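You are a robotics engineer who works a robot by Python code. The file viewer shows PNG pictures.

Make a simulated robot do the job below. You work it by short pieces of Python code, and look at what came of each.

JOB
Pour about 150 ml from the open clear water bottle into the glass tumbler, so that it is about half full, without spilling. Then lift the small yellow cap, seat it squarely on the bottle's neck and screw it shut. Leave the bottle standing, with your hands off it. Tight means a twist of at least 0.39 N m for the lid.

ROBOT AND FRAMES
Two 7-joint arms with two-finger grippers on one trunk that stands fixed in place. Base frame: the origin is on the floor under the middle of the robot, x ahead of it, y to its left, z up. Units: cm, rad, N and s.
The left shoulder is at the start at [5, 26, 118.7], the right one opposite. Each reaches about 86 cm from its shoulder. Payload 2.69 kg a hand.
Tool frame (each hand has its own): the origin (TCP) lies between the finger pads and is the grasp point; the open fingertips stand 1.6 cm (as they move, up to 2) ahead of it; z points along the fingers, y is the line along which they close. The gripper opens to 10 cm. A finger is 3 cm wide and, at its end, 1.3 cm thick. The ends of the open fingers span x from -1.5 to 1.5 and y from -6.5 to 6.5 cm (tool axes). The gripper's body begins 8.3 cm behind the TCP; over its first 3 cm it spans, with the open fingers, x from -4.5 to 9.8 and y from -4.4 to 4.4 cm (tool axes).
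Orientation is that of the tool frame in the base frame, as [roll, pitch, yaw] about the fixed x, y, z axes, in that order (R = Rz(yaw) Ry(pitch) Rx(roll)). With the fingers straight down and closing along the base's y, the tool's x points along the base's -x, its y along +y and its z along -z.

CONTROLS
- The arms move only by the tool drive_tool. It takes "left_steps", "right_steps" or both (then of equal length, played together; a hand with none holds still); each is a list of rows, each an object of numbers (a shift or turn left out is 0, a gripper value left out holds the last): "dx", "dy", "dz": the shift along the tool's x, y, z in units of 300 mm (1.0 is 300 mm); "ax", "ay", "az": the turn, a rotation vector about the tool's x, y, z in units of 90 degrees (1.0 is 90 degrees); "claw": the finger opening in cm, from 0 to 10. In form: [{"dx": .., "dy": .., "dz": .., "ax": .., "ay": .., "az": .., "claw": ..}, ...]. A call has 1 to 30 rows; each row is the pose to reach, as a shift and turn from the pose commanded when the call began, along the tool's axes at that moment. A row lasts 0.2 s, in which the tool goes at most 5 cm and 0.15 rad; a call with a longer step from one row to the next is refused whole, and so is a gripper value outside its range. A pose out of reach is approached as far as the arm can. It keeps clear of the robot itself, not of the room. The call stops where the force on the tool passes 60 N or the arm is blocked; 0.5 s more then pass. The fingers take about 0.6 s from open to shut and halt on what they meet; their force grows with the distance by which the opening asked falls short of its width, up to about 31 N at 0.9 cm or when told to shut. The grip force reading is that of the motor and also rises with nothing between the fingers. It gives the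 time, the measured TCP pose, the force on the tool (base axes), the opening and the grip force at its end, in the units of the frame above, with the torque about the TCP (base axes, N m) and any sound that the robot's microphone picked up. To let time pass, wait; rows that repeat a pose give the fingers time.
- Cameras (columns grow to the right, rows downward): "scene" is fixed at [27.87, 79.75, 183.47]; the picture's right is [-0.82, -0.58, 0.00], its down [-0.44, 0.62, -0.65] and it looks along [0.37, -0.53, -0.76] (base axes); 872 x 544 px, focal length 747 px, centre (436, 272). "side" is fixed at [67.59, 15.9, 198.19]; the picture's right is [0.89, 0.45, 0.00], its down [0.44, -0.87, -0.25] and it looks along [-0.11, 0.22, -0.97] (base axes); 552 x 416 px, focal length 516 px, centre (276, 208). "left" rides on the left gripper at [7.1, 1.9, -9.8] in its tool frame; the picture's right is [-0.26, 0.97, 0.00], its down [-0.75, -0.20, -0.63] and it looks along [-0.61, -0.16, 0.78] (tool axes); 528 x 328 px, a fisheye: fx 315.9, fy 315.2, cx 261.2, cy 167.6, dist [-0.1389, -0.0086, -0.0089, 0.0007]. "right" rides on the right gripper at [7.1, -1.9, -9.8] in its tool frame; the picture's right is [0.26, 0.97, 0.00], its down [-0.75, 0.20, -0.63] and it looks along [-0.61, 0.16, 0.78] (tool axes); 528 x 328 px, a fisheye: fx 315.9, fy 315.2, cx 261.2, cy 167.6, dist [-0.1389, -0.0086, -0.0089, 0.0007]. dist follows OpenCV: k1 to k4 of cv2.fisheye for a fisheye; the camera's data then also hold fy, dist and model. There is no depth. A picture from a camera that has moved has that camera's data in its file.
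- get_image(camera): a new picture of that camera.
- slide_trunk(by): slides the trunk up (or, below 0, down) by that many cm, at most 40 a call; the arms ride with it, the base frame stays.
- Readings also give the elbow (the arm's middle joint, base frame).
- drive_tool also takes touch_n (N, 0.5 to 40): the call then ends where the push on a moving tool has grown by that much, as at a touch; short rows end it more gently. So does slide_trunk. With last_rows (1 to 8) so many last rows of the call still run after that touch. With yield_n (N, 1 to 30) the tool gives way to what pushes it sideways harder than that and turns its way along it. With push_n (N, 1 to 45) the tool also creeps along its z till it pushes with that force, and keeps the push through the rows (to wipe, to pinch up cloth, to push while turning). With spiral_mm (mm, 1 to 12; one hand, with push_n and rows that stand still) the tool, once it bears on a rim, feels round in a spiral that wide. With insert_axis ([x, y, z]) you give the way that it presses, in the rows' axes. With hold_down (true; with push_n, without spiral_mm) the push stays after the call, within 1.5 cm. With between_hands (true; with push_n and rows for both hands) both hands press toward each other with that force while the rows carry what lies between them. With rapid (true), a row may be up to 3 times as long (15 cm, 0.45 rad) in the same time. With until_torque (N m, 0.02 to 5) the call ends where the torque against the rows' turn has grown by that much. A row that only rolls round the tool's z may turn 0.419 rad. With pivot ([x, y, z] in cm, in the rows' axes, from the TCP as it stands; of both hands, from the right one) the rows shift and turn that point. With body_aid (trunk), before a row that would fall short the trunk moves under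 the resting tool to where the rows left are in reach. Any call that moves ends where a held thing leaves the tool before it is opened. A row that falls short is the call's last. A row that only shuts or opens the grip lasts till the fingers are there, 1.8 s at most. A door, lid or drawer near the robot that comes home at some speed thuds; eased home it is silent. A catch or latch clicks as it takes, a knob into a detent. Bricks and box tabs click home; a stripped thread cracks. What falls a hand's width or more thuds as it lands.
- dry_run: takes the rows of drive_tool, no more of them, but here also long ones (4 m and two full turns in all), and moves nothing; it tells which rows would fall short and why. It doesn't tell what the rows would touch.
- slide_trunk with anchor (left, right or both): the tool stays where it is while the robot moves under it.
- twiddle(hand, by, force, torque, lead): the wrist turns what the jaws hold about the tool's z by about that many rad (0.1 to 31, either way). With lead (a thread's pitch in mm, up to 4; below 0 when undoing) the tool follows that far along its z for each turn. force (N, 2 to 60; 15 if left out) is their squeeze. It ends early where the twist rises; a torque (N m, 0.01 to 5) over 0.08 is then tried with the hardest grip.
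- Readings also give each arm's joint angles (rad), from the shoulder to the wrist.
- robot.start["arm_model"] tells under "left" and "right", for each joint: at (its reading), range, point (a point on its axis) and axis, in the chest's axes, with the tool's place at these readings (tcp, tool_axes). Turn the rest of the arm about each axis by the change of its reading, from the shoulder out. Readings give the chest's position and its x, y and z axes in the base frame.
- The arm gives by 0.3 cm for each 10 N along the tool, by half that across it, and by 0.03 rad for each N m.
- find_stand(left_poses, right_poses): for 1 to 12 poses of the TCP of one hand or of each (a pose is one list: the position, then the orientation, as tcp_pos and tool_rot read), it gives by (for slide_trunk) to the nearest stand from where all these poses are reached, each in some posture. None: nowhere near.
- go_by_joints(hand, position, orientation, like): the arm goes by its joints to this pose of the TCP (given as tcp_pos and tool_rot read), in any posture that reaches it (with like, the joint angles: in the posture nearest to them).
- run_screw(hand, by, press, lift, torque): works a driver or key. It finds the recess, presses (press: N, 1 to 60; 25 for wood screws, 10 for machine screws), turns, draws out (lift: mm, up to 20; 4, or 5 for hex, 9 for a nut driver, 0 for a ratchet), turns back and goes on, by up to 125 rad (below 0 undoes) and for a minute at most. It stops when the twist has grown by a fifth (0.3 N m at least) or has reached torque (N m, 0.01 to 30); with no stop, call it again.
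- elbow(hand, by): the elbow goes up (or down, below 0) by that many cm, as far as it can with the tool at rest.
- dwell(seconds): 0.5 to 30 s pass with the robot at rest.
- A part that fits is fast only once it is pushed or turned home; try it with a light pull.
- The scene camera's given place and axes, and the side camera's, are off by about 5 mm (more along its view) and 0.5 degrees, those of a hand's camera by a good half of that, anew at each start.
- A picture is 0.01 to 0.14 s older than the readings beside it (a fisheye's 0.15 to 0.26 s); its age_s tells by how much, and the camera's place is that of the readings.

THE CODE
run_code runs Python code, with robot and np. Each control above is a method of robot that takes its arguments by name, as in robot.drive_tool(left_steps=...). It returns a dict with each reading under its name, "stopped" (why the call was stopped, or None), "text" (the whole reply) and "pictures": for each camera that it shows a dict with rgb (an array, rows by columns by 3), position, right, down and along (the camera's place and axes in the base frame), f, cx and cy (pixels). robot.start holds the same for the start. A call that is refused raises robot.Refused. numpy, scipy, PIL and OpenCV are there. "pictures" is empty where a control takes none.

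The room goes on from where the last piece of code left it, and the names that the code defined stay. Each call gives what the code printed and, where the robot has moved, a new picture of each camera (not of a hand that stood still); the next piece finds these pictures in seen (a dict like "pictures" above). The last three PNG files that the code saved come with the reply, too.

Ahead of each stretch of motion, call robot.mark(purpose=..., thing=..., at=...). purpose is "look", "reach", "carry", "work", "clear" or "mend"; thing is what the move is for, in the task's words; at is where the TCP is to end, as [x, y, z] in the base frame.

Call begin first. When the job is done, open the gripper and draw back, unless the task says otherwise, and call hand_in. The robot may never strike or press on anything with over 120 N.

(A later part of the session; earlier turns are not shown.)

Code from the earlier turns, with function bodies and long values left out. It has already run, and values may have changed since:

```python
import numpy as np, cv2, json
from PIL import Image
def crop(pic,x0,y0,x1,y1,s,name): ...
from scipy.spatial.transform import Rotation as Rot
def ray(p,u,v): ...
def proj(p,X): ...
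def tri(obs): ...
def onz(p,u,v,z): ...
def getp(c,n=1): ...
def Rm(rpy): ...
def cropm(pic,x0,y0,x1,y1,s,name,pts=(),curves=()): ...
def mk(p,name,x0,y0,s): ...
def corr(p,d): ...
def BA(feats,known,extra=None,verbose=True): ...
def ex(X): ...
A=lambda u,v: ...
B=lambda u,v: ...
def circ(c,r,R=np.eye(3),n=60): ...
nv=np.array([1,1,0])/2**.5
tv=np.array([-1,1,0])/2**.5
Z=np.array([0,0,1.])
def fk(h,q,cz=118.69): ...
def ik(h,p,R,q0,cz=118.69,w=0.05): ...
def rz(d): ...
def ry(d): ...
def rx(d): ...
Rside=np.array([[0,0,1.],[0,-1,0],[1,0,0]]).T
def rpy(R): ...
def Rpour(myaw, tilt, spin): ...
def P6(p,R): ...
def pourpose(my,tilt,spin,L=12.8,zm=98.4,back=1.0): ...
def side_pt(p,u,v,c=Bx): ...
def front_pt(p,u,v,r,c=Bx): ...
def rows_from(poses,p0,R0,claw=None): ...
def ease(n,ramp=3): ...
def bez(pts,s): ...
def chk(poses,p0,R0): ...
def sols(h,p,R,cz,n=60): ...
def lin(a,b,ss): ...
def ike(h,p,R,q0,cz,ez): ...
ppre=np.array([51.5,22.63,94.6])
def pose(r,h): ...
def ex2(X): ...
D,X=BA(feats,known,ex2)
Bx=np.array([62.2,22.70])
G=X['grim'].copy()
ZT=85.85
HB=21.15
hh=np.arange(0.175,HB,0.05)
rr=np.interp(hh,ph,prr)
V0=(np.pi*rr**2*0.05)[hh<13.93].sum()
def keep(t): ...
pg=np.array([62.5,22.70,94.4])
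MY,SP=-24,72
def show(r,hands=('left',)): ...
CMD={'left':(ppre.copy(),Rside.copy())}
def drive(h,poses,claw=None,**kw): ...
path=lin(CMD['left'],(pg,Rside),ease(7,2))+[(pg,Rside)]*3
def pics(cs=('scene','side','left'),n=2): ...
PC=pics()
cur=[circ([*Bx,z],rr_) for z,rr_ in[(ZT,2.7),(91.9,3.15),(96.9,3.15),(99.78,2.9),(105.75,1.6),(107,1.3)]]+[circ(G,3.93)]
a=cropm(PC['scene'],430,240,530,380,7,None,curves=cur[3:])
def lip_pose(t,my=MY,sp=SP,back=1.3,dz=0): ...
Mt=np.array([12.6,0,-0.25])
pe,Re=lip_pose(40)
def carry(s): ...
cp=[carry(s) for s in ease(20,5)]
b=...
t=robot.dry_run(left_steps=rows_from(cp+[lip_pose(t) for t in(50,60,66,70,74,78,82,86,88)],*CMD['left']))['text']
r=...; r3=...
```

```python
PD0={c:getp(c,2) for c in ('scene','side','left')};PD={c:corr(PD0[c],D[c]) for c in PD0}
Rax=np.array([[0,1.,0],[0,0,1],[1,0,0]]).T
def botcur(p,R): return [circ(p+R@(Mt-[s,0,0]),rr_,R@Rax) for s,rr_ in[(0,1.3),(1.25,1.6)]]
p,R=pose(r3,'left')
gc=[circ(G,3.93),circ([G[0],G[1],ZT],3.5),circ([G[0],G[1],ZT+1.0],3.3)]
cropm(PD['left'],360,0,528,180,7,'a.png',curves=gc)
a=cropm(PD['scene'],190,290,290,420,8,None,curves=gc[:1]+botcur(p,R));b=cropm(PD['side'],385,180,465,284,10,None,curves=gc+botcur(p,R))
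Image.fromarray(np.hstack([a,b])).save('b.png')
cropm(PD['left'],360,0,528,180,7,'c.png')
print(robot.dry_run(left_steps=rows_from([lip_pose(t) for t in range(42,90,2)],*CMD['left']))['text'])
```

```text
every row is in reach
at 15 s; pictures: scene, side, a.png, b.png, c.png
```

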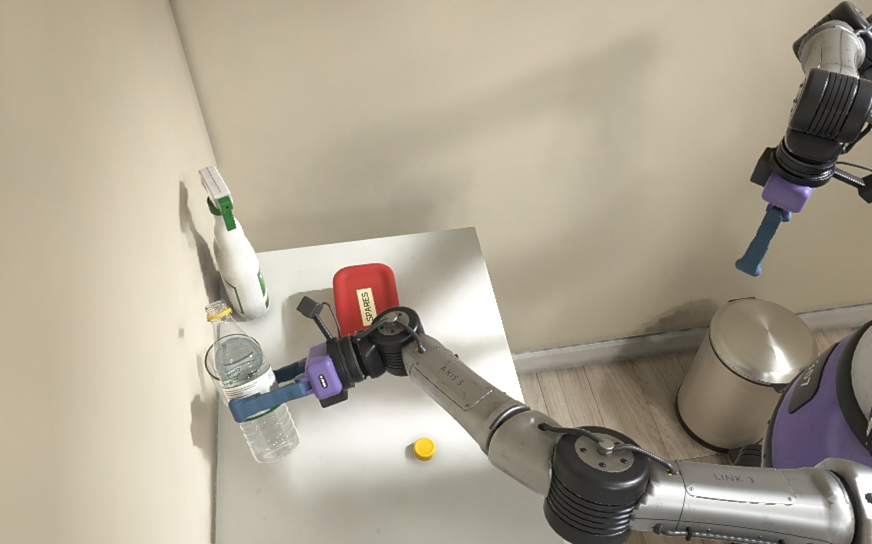

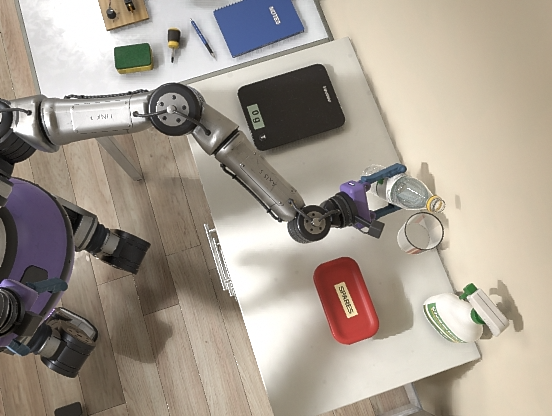

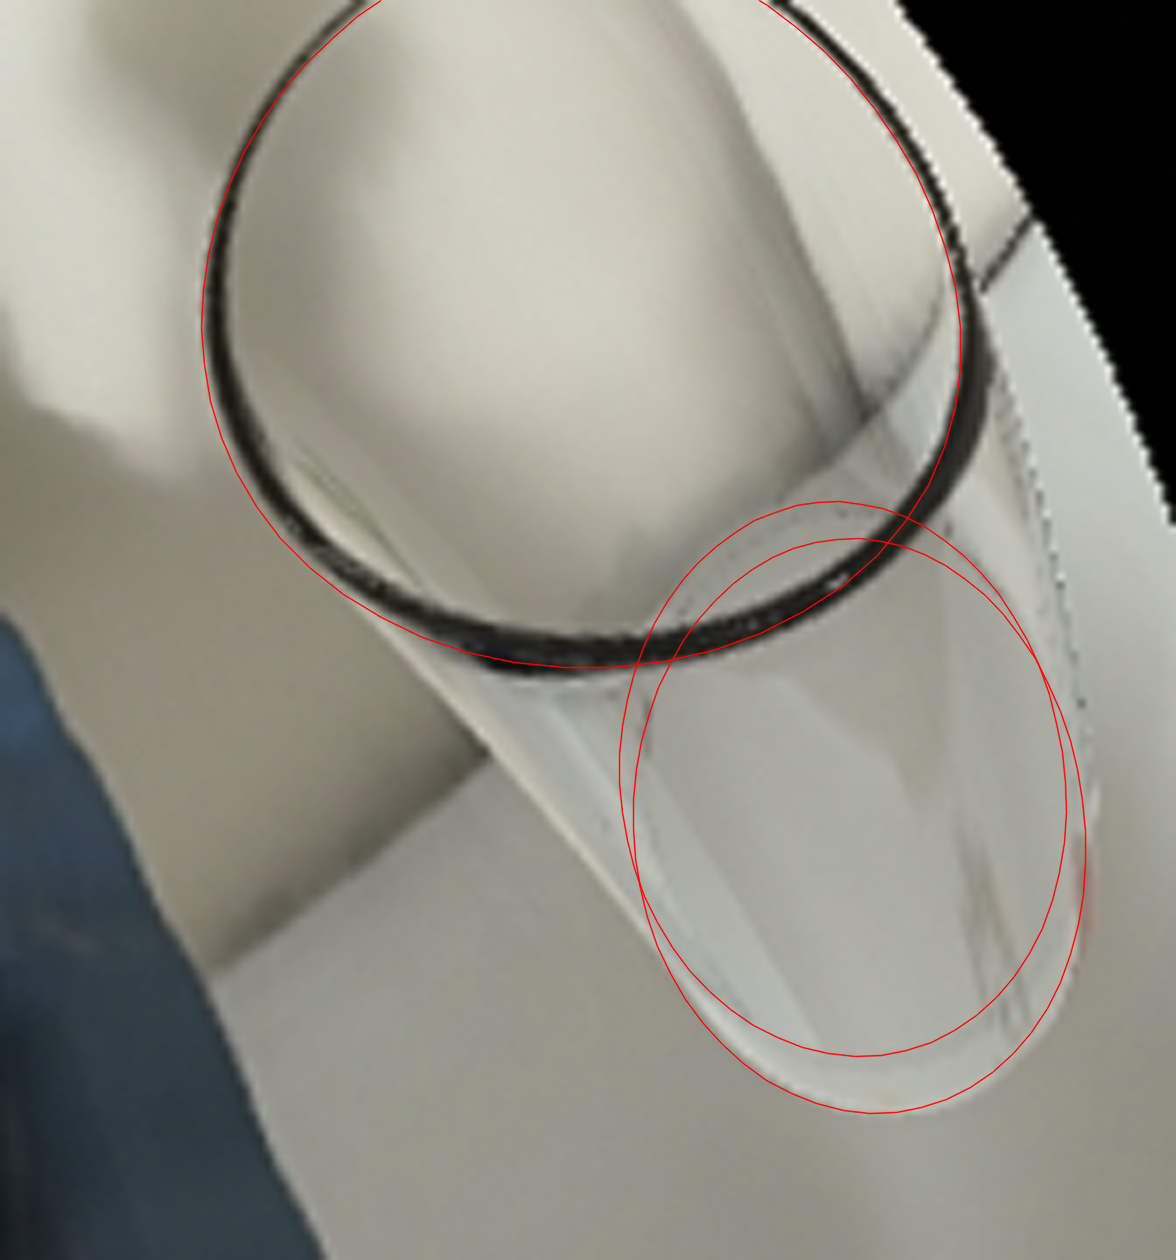

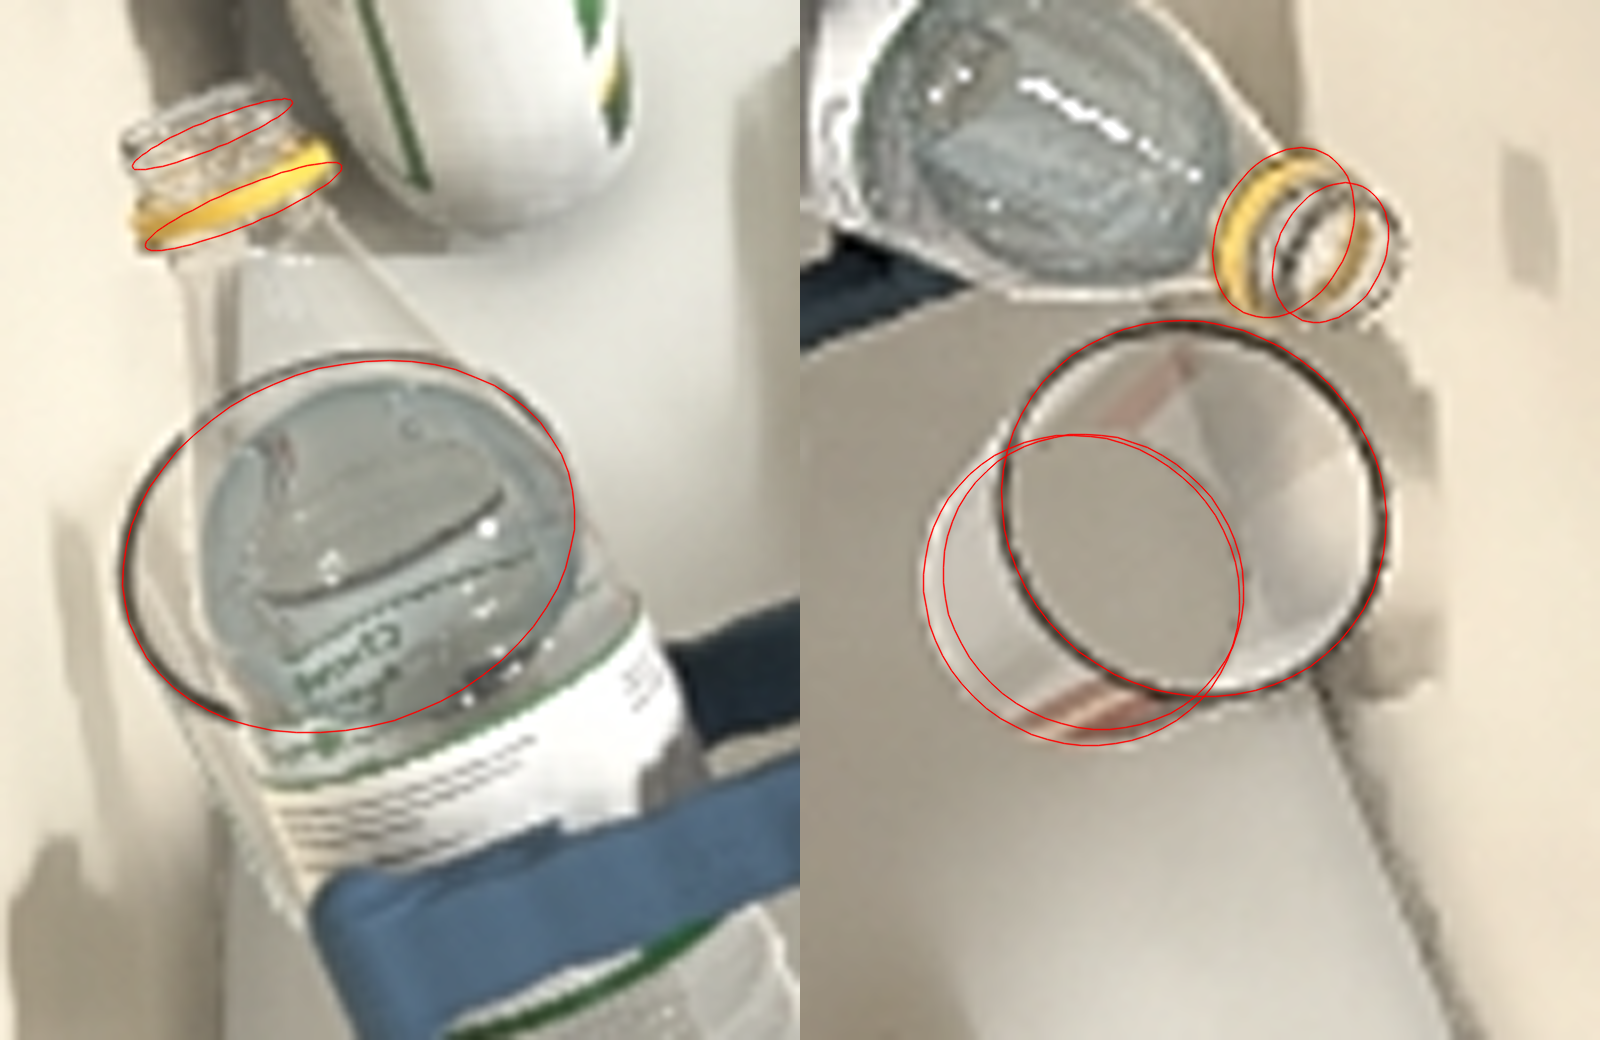

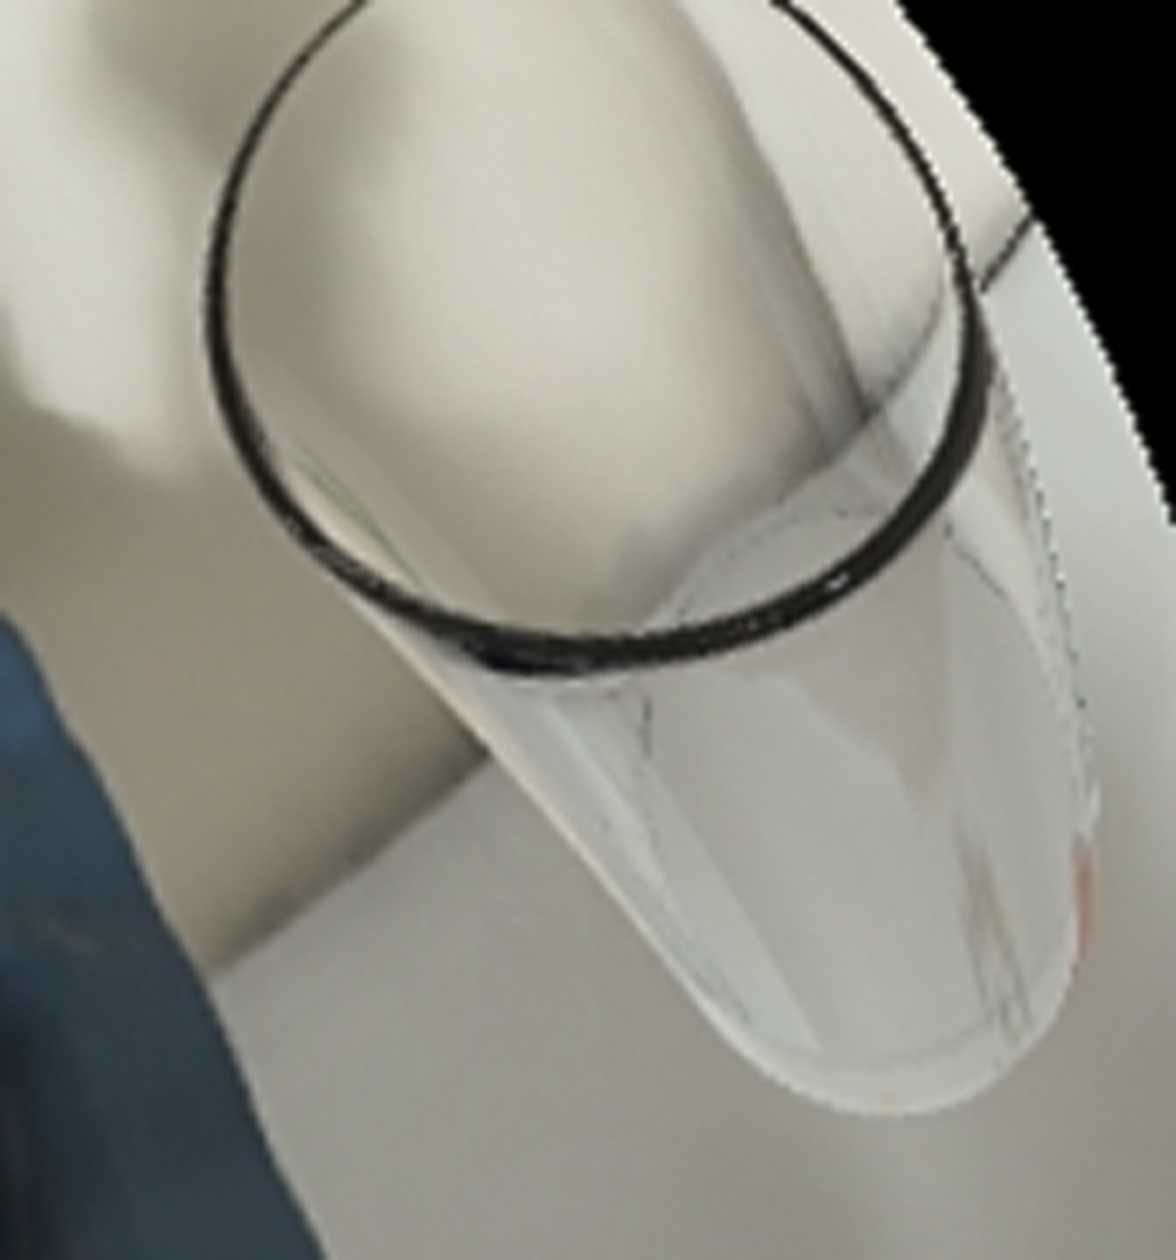

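```python
Mt=np.array([12.8,0,-0.1]);G=G+[0.12,-0.08,0]
robot.mark(purpose='work',thing='pour water from the bottle into the glass tumbler',at=lip_pose(84)[0].tolist())
v=np.array([1,2,3,3.4,3.4,3.4,3.2,3,2.7,2.3,1.9,1.5,1.2,.8,.4]);ts=40+33*np.cumsum(v)/v.sum()
r=drive('left',[lip_pose(t) for t in ts]);show(r);r4=r
def look(r,extra=()):
    PE=pics(n=1);p,R=pose(r,'left');print('tilt',np.degrees(np.arccos(R[2,0])).round(2))
    gc=[circ(G,3.93)]+list(extra)
    cropm(PE['left'],300,0,528,150,6,'a.png',curves=gc)
    a=cropm(PE['scene'],190,320,290,450,8,None,curves=gc+botcur(p,R));b=cropm(PE['side'],375,170,455,274,10,None,curves=gc+botcur(p,R))
    Image.fromarray(np.hstack([a,b])).save('b.png');return PE
PE=look(r)
```

```text
err [-0.08  0.09  0.  ] [-0.13 -0.15 -0.02]
t 18.2 stopped None
left_tcp_pos: [72.27, 53.7, 94.96]
left_tool_rot: [-1.886, -0.3, -0.419]
left_contact_force: [-0.3, 0.7, -4.2]
left_moment: [0.01, -0.06, 0.0]
left_opening: 5.81
left_gripper_force: 24.4
left_joint angles: [1.71, 0.597, -2.173, 0.986, 0.616, -1.253, -2.538]
left_elbow: [33.05, 43.12, 111.48]
left joints allow a turn about the tool's z of: [0.524, -6.283]
chest position: [-0.02, -0.01, 108.7]
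tilt 72.81
at 19 s; pictures: scene, left, side, a.png, b.png
```

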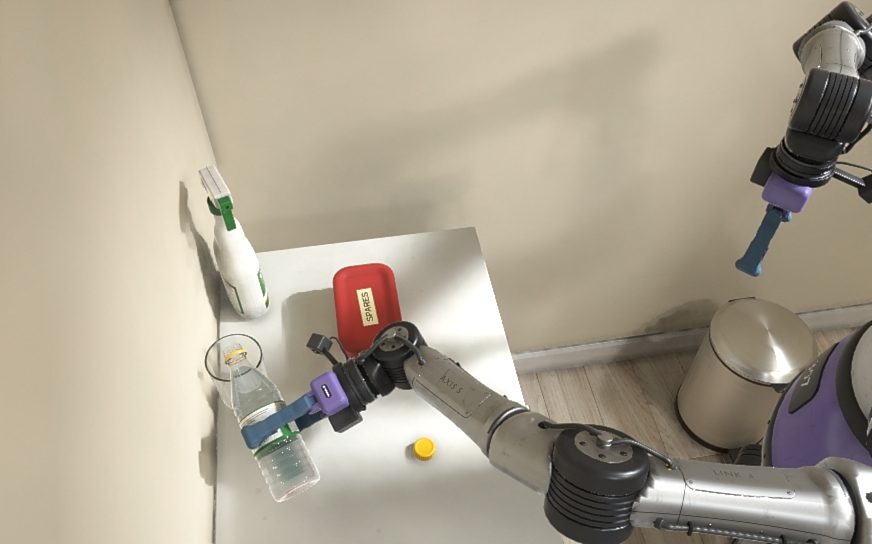

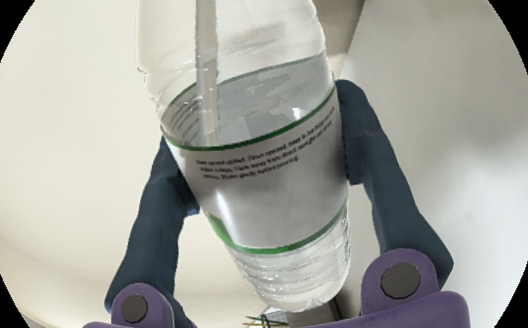

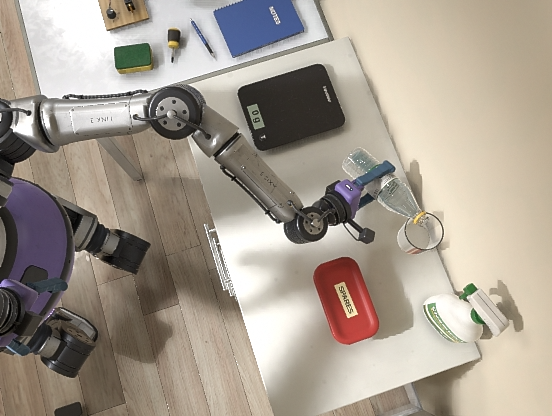

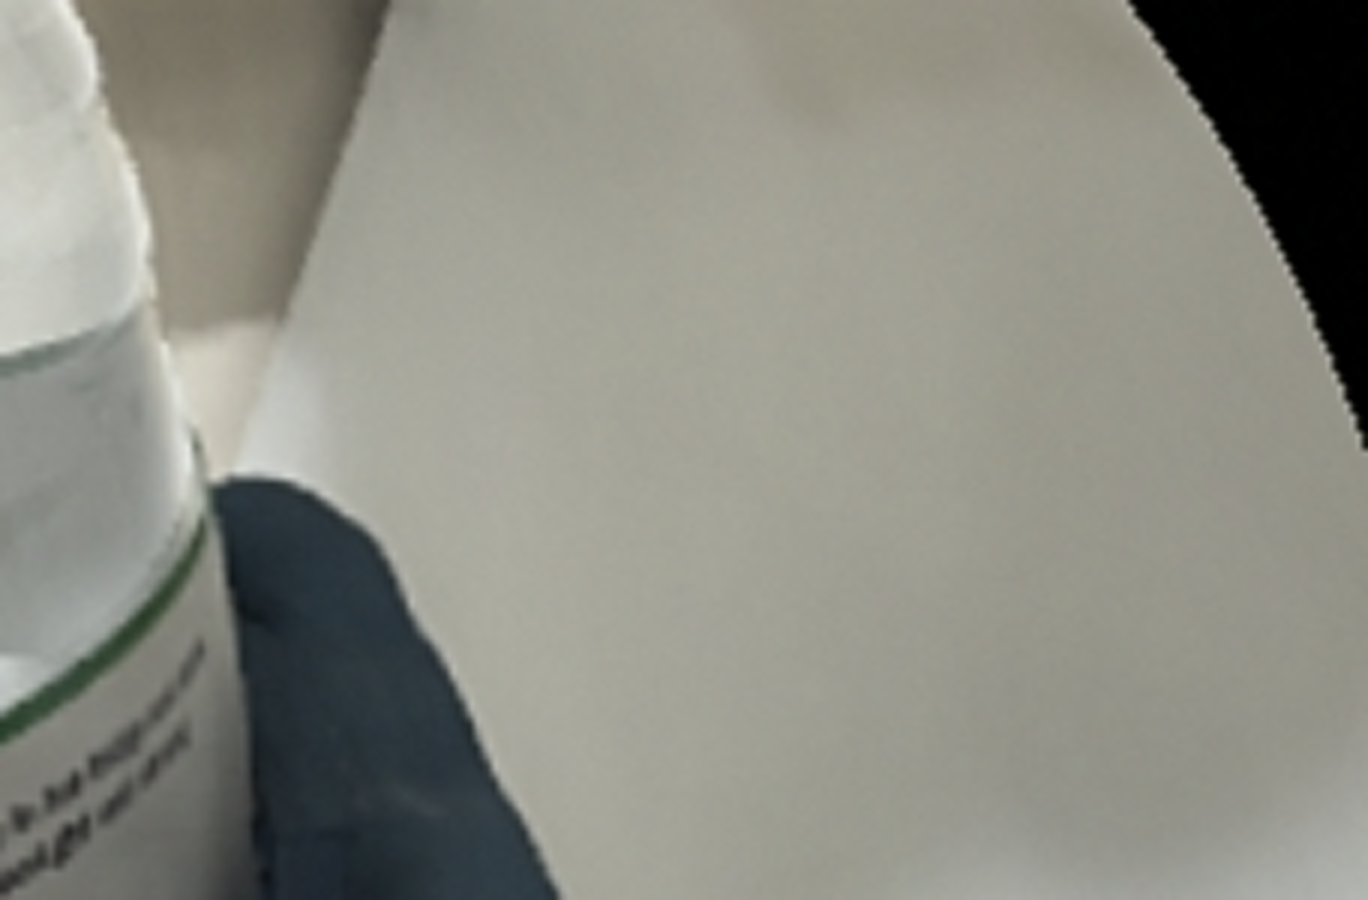

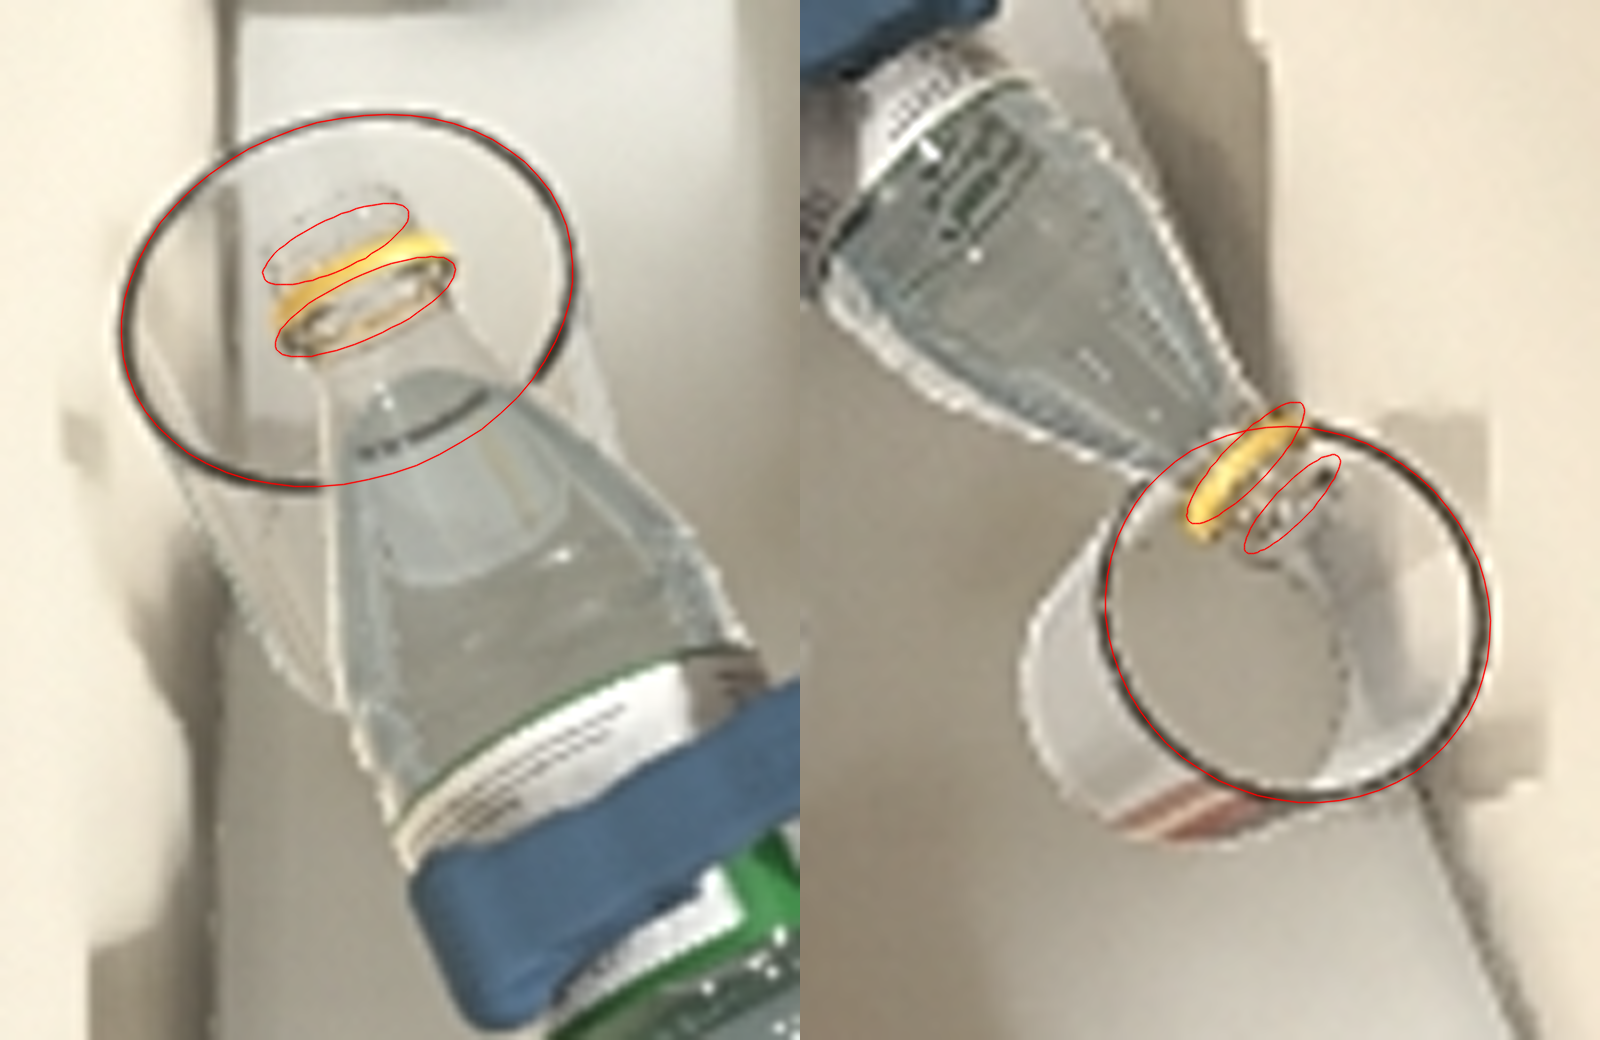

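```python
Bt=np.array([ZT-94.4,0,-0.15])
def plane(R,V):
    ax=R[:,0];c=ax[2];s=np.sqrt(max(1-c*c,1e-8))
    def vol(zl):
        d=np.clip((hh*c-zl)/s/rr,-1,1);return (rr**2*(np.arccos(d)-d*np.sqrt(1-d*d))).sum()*0.05
    from scipy.optimize import brentq
    return brentq(lambda z:vol(z)-V,-5,25)
def wcurve(p,R,V):
    zl=plane(R,V);ax=R[:,0];c=ax[2];s=np.sqrt(1-c*c);up=(Z-c*ax)/s;sd_=np.cross(ax,up);b=p+R@Bt
    u=(zl-hh*c)/s;ok=np.abs(u)<rr;w=np.sqrt(rr[ok]**2-u[ok]**2)
    C=b+np.outer(hh[ok],ax)+np.outer(u[ok],up)
    return np.vstack([C+np.outer(w,sd_),(C-np.outer(w,sd_))[::-1]])
def glevel(V,r0=3.28,r1=3.82,z0=ZT+0.9):
    z=np.linspace(z0,G[2],400);r_=np.interp(z,[z0,G[2]],[r0,r1]);v=np.cumsum(np.pi*r_**2*(z[1]-z[0]))
    return np.interp(V,v,z),np.interp(V,v,r_)
def gcur(V):
    z,r_=glevel(V);return circ([G[0],G[1],z],r_)
p,R=pose(r4,'left')
imA=cropm(PE['left'],120,0,300,200,5,None,curves=[wcurve(p,R,V0)])
ts=73+9*ease(15,2)
r=drive('left',[lip_pose(t) for t in ts]);show(r);r5=r
def look2(r,V,PE=None):
    PE=PE or pics(n=1);p,R=pose(r,'left');print('tilt',np.degrees(np.arccos(R[2,0])).round(2))
    Image.fromarray(np.hstack([imA,cropm(PE['left'],120,0,300,200,5,None,curves=[wcurve(p,R,V0-V)])])).save('a.png')
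    a=cropm(PE['scene'],190,320,290,420,6,None);b=cropm(PE['side'],390,200,450,260,10,None);c=cropm(PE['side'],390,200,450,260,10,None,curves=[gcur(V)])
    Image.fromarray(np.hstack([a,b,c])).save('b.png');return PE
PF=look2(r,70)
```

```text
err [-0.04  0.08 -0.11] [-0.06 -0.12 -0.12]
t 21.7 stopped None
left_tcp_pos: [72.08, 53.8, 96.51]
left_tool_rot: [-1.885, -0.142, -0.421]
left_contact_force: [0.7, 0.1, -4.6]
left_moment: [0.02, -0.02, 0.0]
left_opening: 5.81
left_gripper_force: 24.1
left_joint angles: [1.74, 0.578, -2.183, 0.963, 0.668, -1.29, -2.726]
left_elbow: [33.2, 42.62, 112.25]
left joints allow a turn about the tool's z of: [0.349, -6.283]
chest position: [-0.02, -0.01, 108.7]
tilt 81.86
at 24 s; pictures: scene, left, side, a.png, b.png
```

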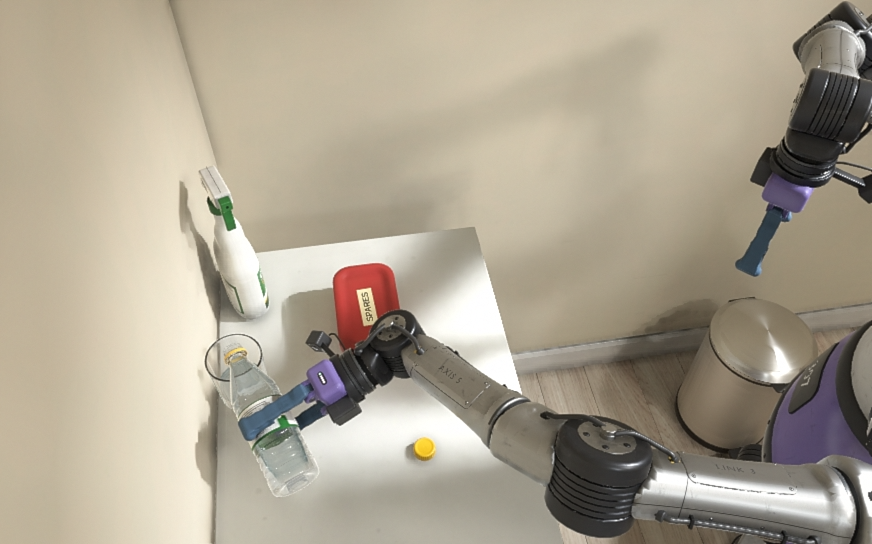

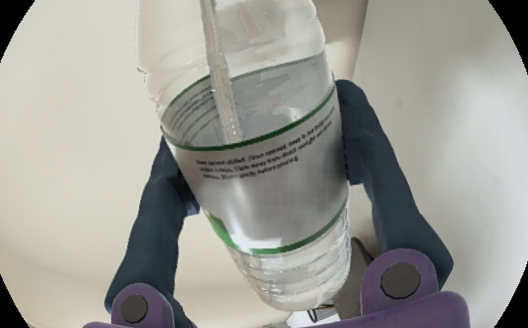

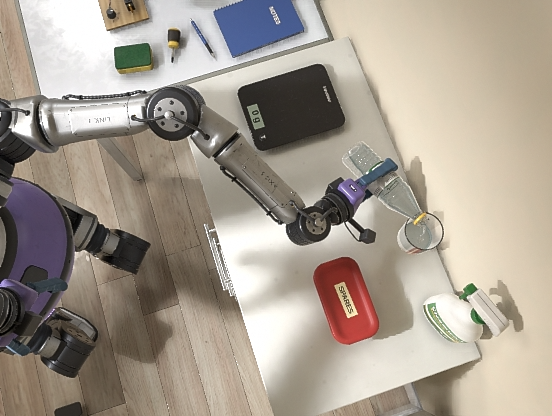

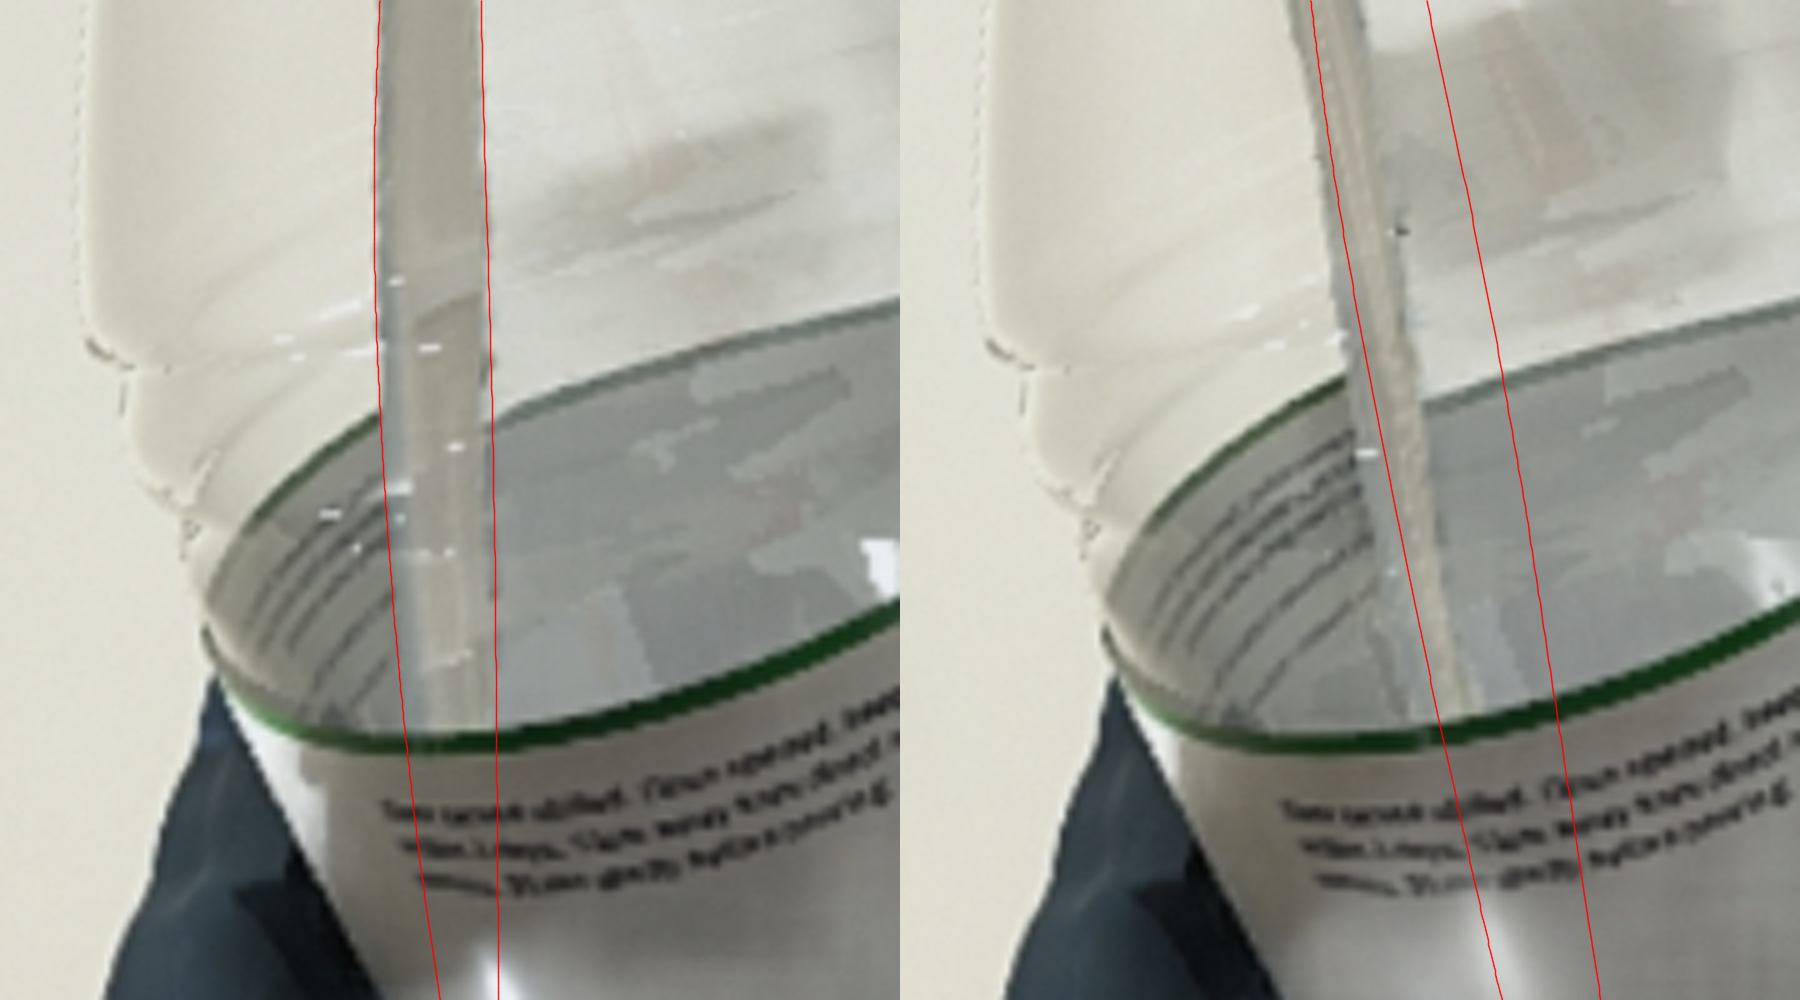

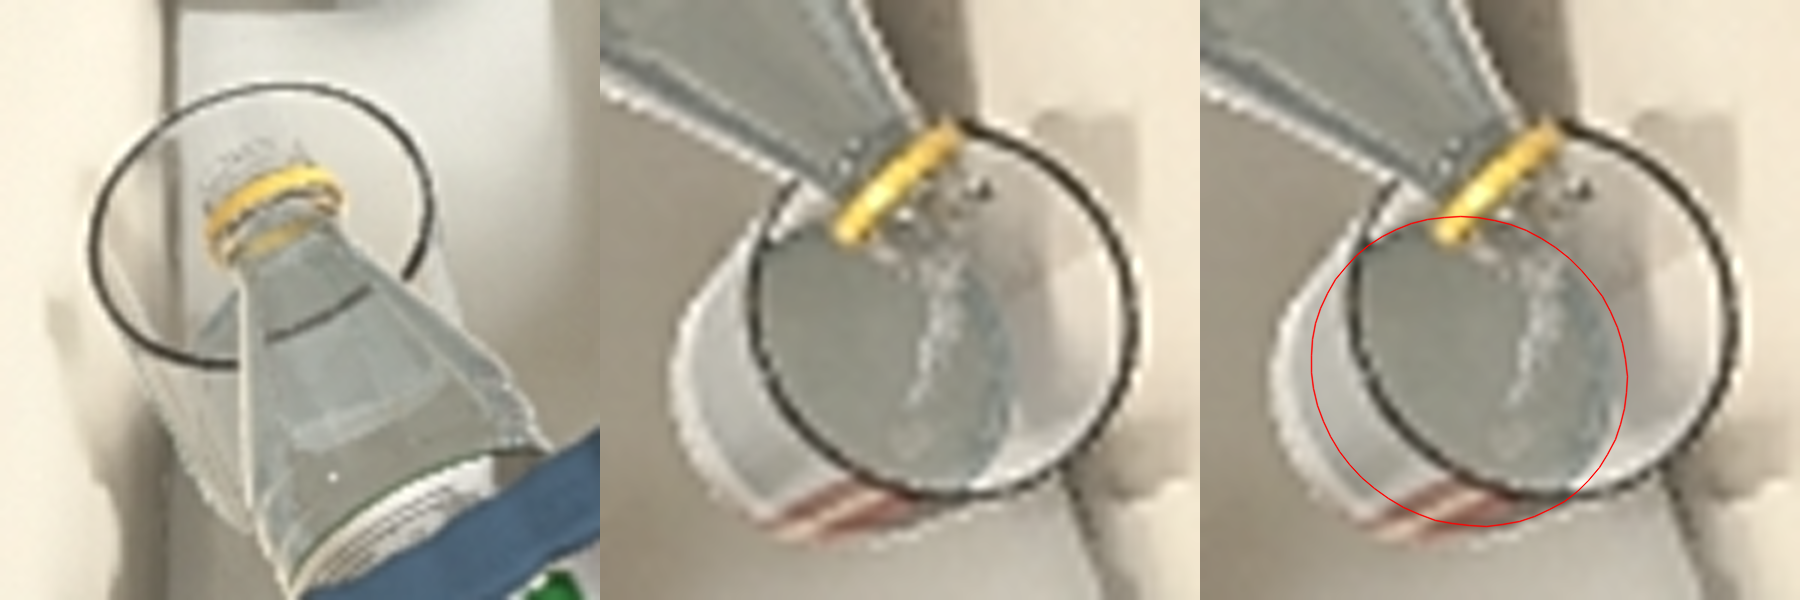

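```python
def edges(pic,p,R,V,row):
    q=proj(pic,wcurve(p,R,V0-V))+0.5;out=[]
    for a,b in zip(q,q[1:]):
        if (a[1]-row)*(b[1]-row)<0: out.append(a[0]+(b[0]-a[0])*(row-a[1])/(b[1]-a[1]))
    return sorted(out)
p,R=pose(r5,'left')
for V in range(30,120,10): print(V,[((np.array(edges(PF['left'],p,R,V,row))-120)*5+900).round().tolist() for row in(20,60)])
PG={c:corr(seen[c],D[c]) for c in('scene','side','left')}
imA=cropm(PG['left'],120,0,300,200,5,None)
PF=look2(r5,75)
```

```text
30 [[1274.0, 1359.0], [1308.0, 1399.0]]
40 [[1287.0, 1382.0], [1320.0, 1422.0]]
50 [[1299.0, 1404.0], [1332.0, 1445.0]]
60 [[1311.0, 1426.0], [1344.0, 1467.0]]
70 [[1323.0, 1447.0], [1355.0, 1488.0]]
80 [[1335.0, 1468.0], [1366.0, 1509.0]]
90 [[1346.0, 1489.0], [1377.0, 1530.0]]
100 [[1358.0, 1510.0], [1389.0, 1551.0]]
110 [[1369.0, 1530.0], [1400.0, 1571.0]]
tilt 81.86
at 29 s; pictures: a.png, b.png
```

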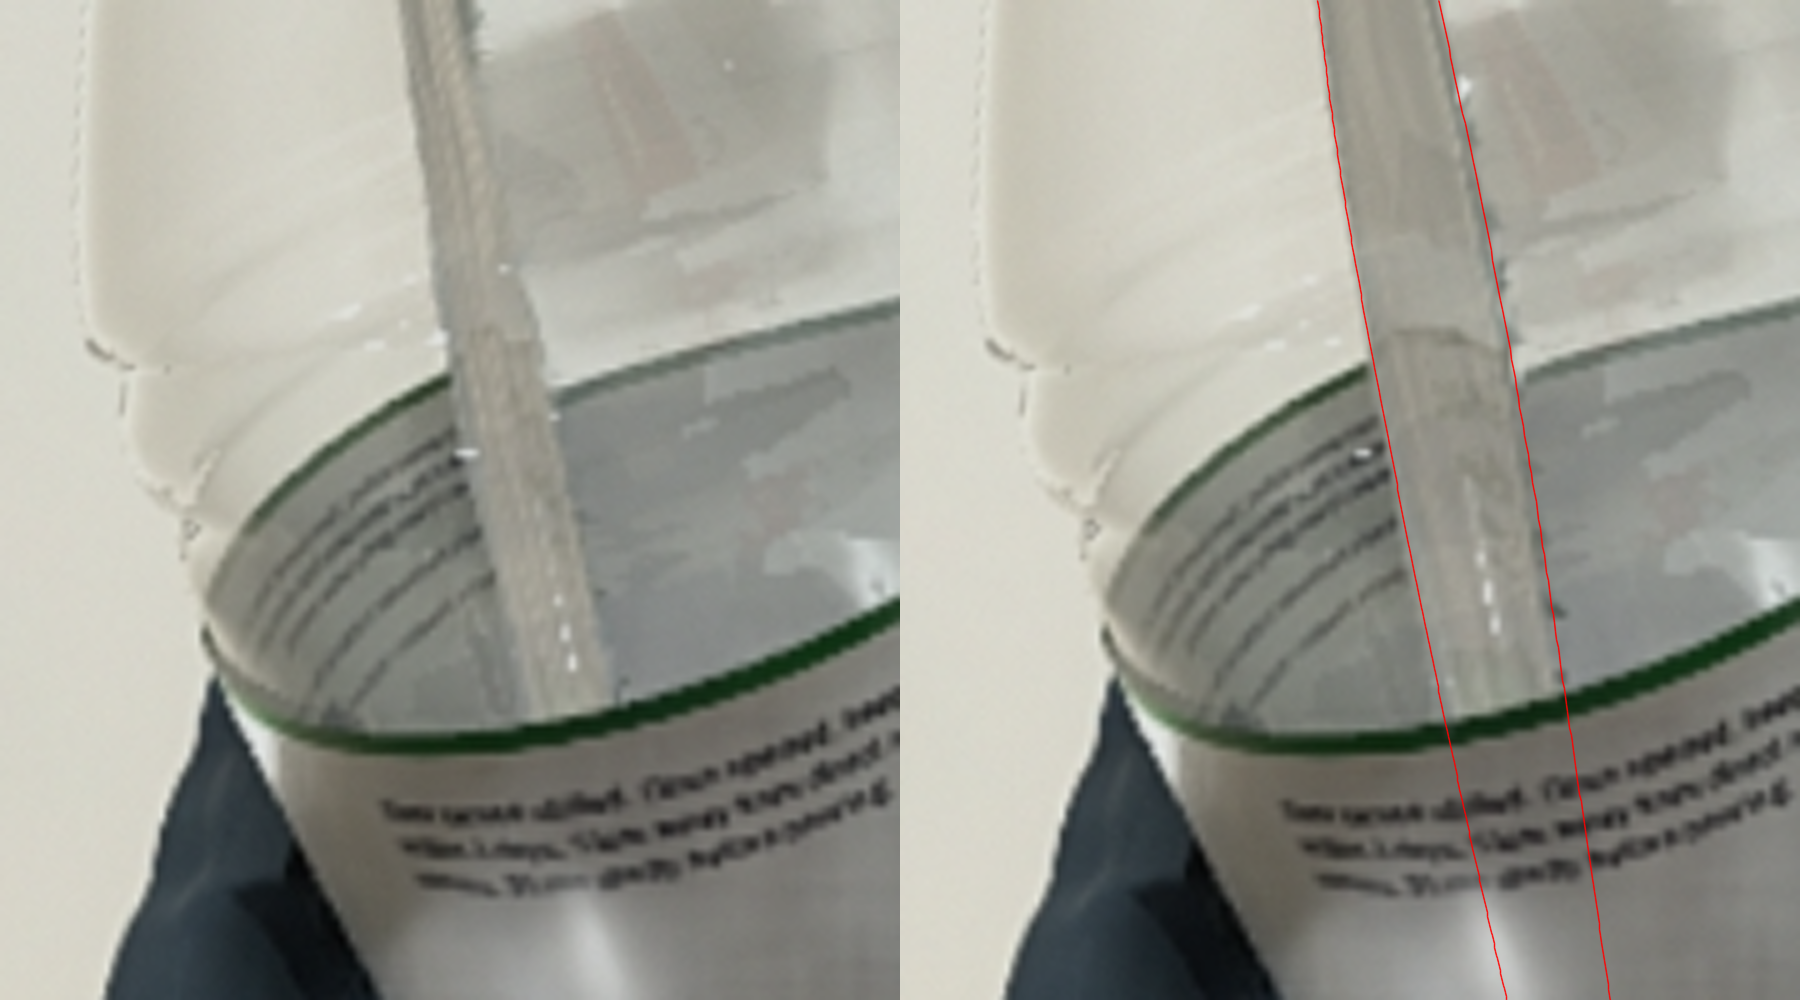

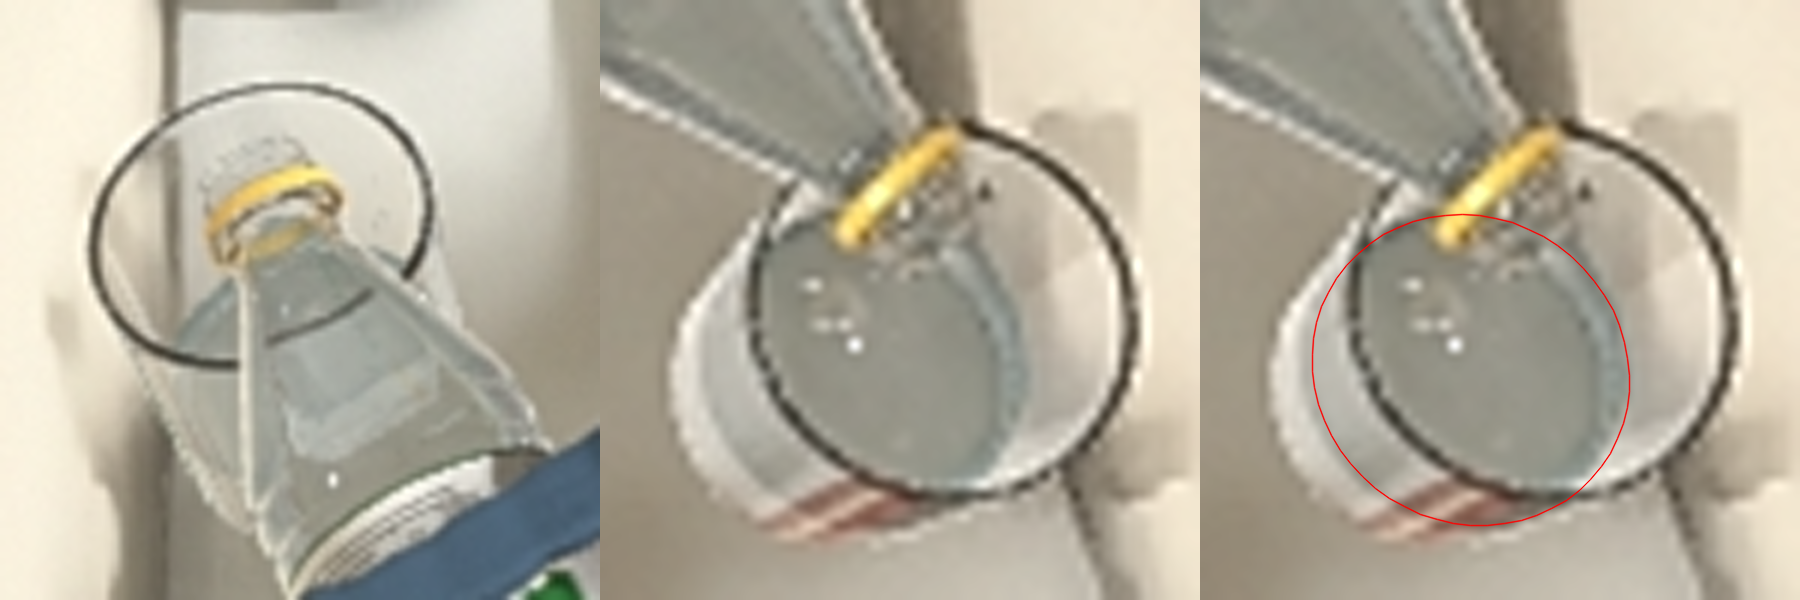

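```python
ts=82+3.4*ease(8,1)
r=drive('left',[lip_pose(t) for t in ts]);show(r)
r=robot.dwell(seconds=3);show(r);r6=r
PF=look2(r6,145)
```

```text
err [ 0.12 -0.02  0.06] [-0.36  0.05 -0.15]
t 34.5 stopped None
left_tcp_pos: [72.22, 53.7, 97.42]
left_tool_rot: [-1.891, -0.082, -0.421]
left_contact_force: [0.0, 0.4, -2.9]
left_moment: [0.01, 0.0, 0.01]
left_opening: 5.75
left_gripper_force: 24.2
left_joint angles: [1.751, 0.565, -2.182, 0.942, 0.696, -1.302, -2.81]
left_elbow: [33.42, 42.56, 112.77]
left joints allow a turn about the tool's z of: [0.175, -6.283]
chest position: [-0.04, -0.02, 108.7]
t 37.9 stopped None
left_tcp_pos: [72.22, 53.7, 97.42]
left_tool_rot: [-1.891, -0.084, -0.421]
left_contact_force: [-0.1, -0.4, -3.4]
left_mean force: [0.11, 0.06, -3.11]
left_moment: [0.03, 0.01, 0.01]
left_opening: 5.75
left_gripper_force: 23.8
left_joint angles: [1.751, 0.565, -2.182, 0.942, 0.696, -1.302, -2.81]
left_elbow: [33.42, 42.56, 112.77]
chest position: [-0.03, -0.02, 108.7]
tilt 85.19
at 40 s; pictures: scene, left, side, a.png, b.png
```

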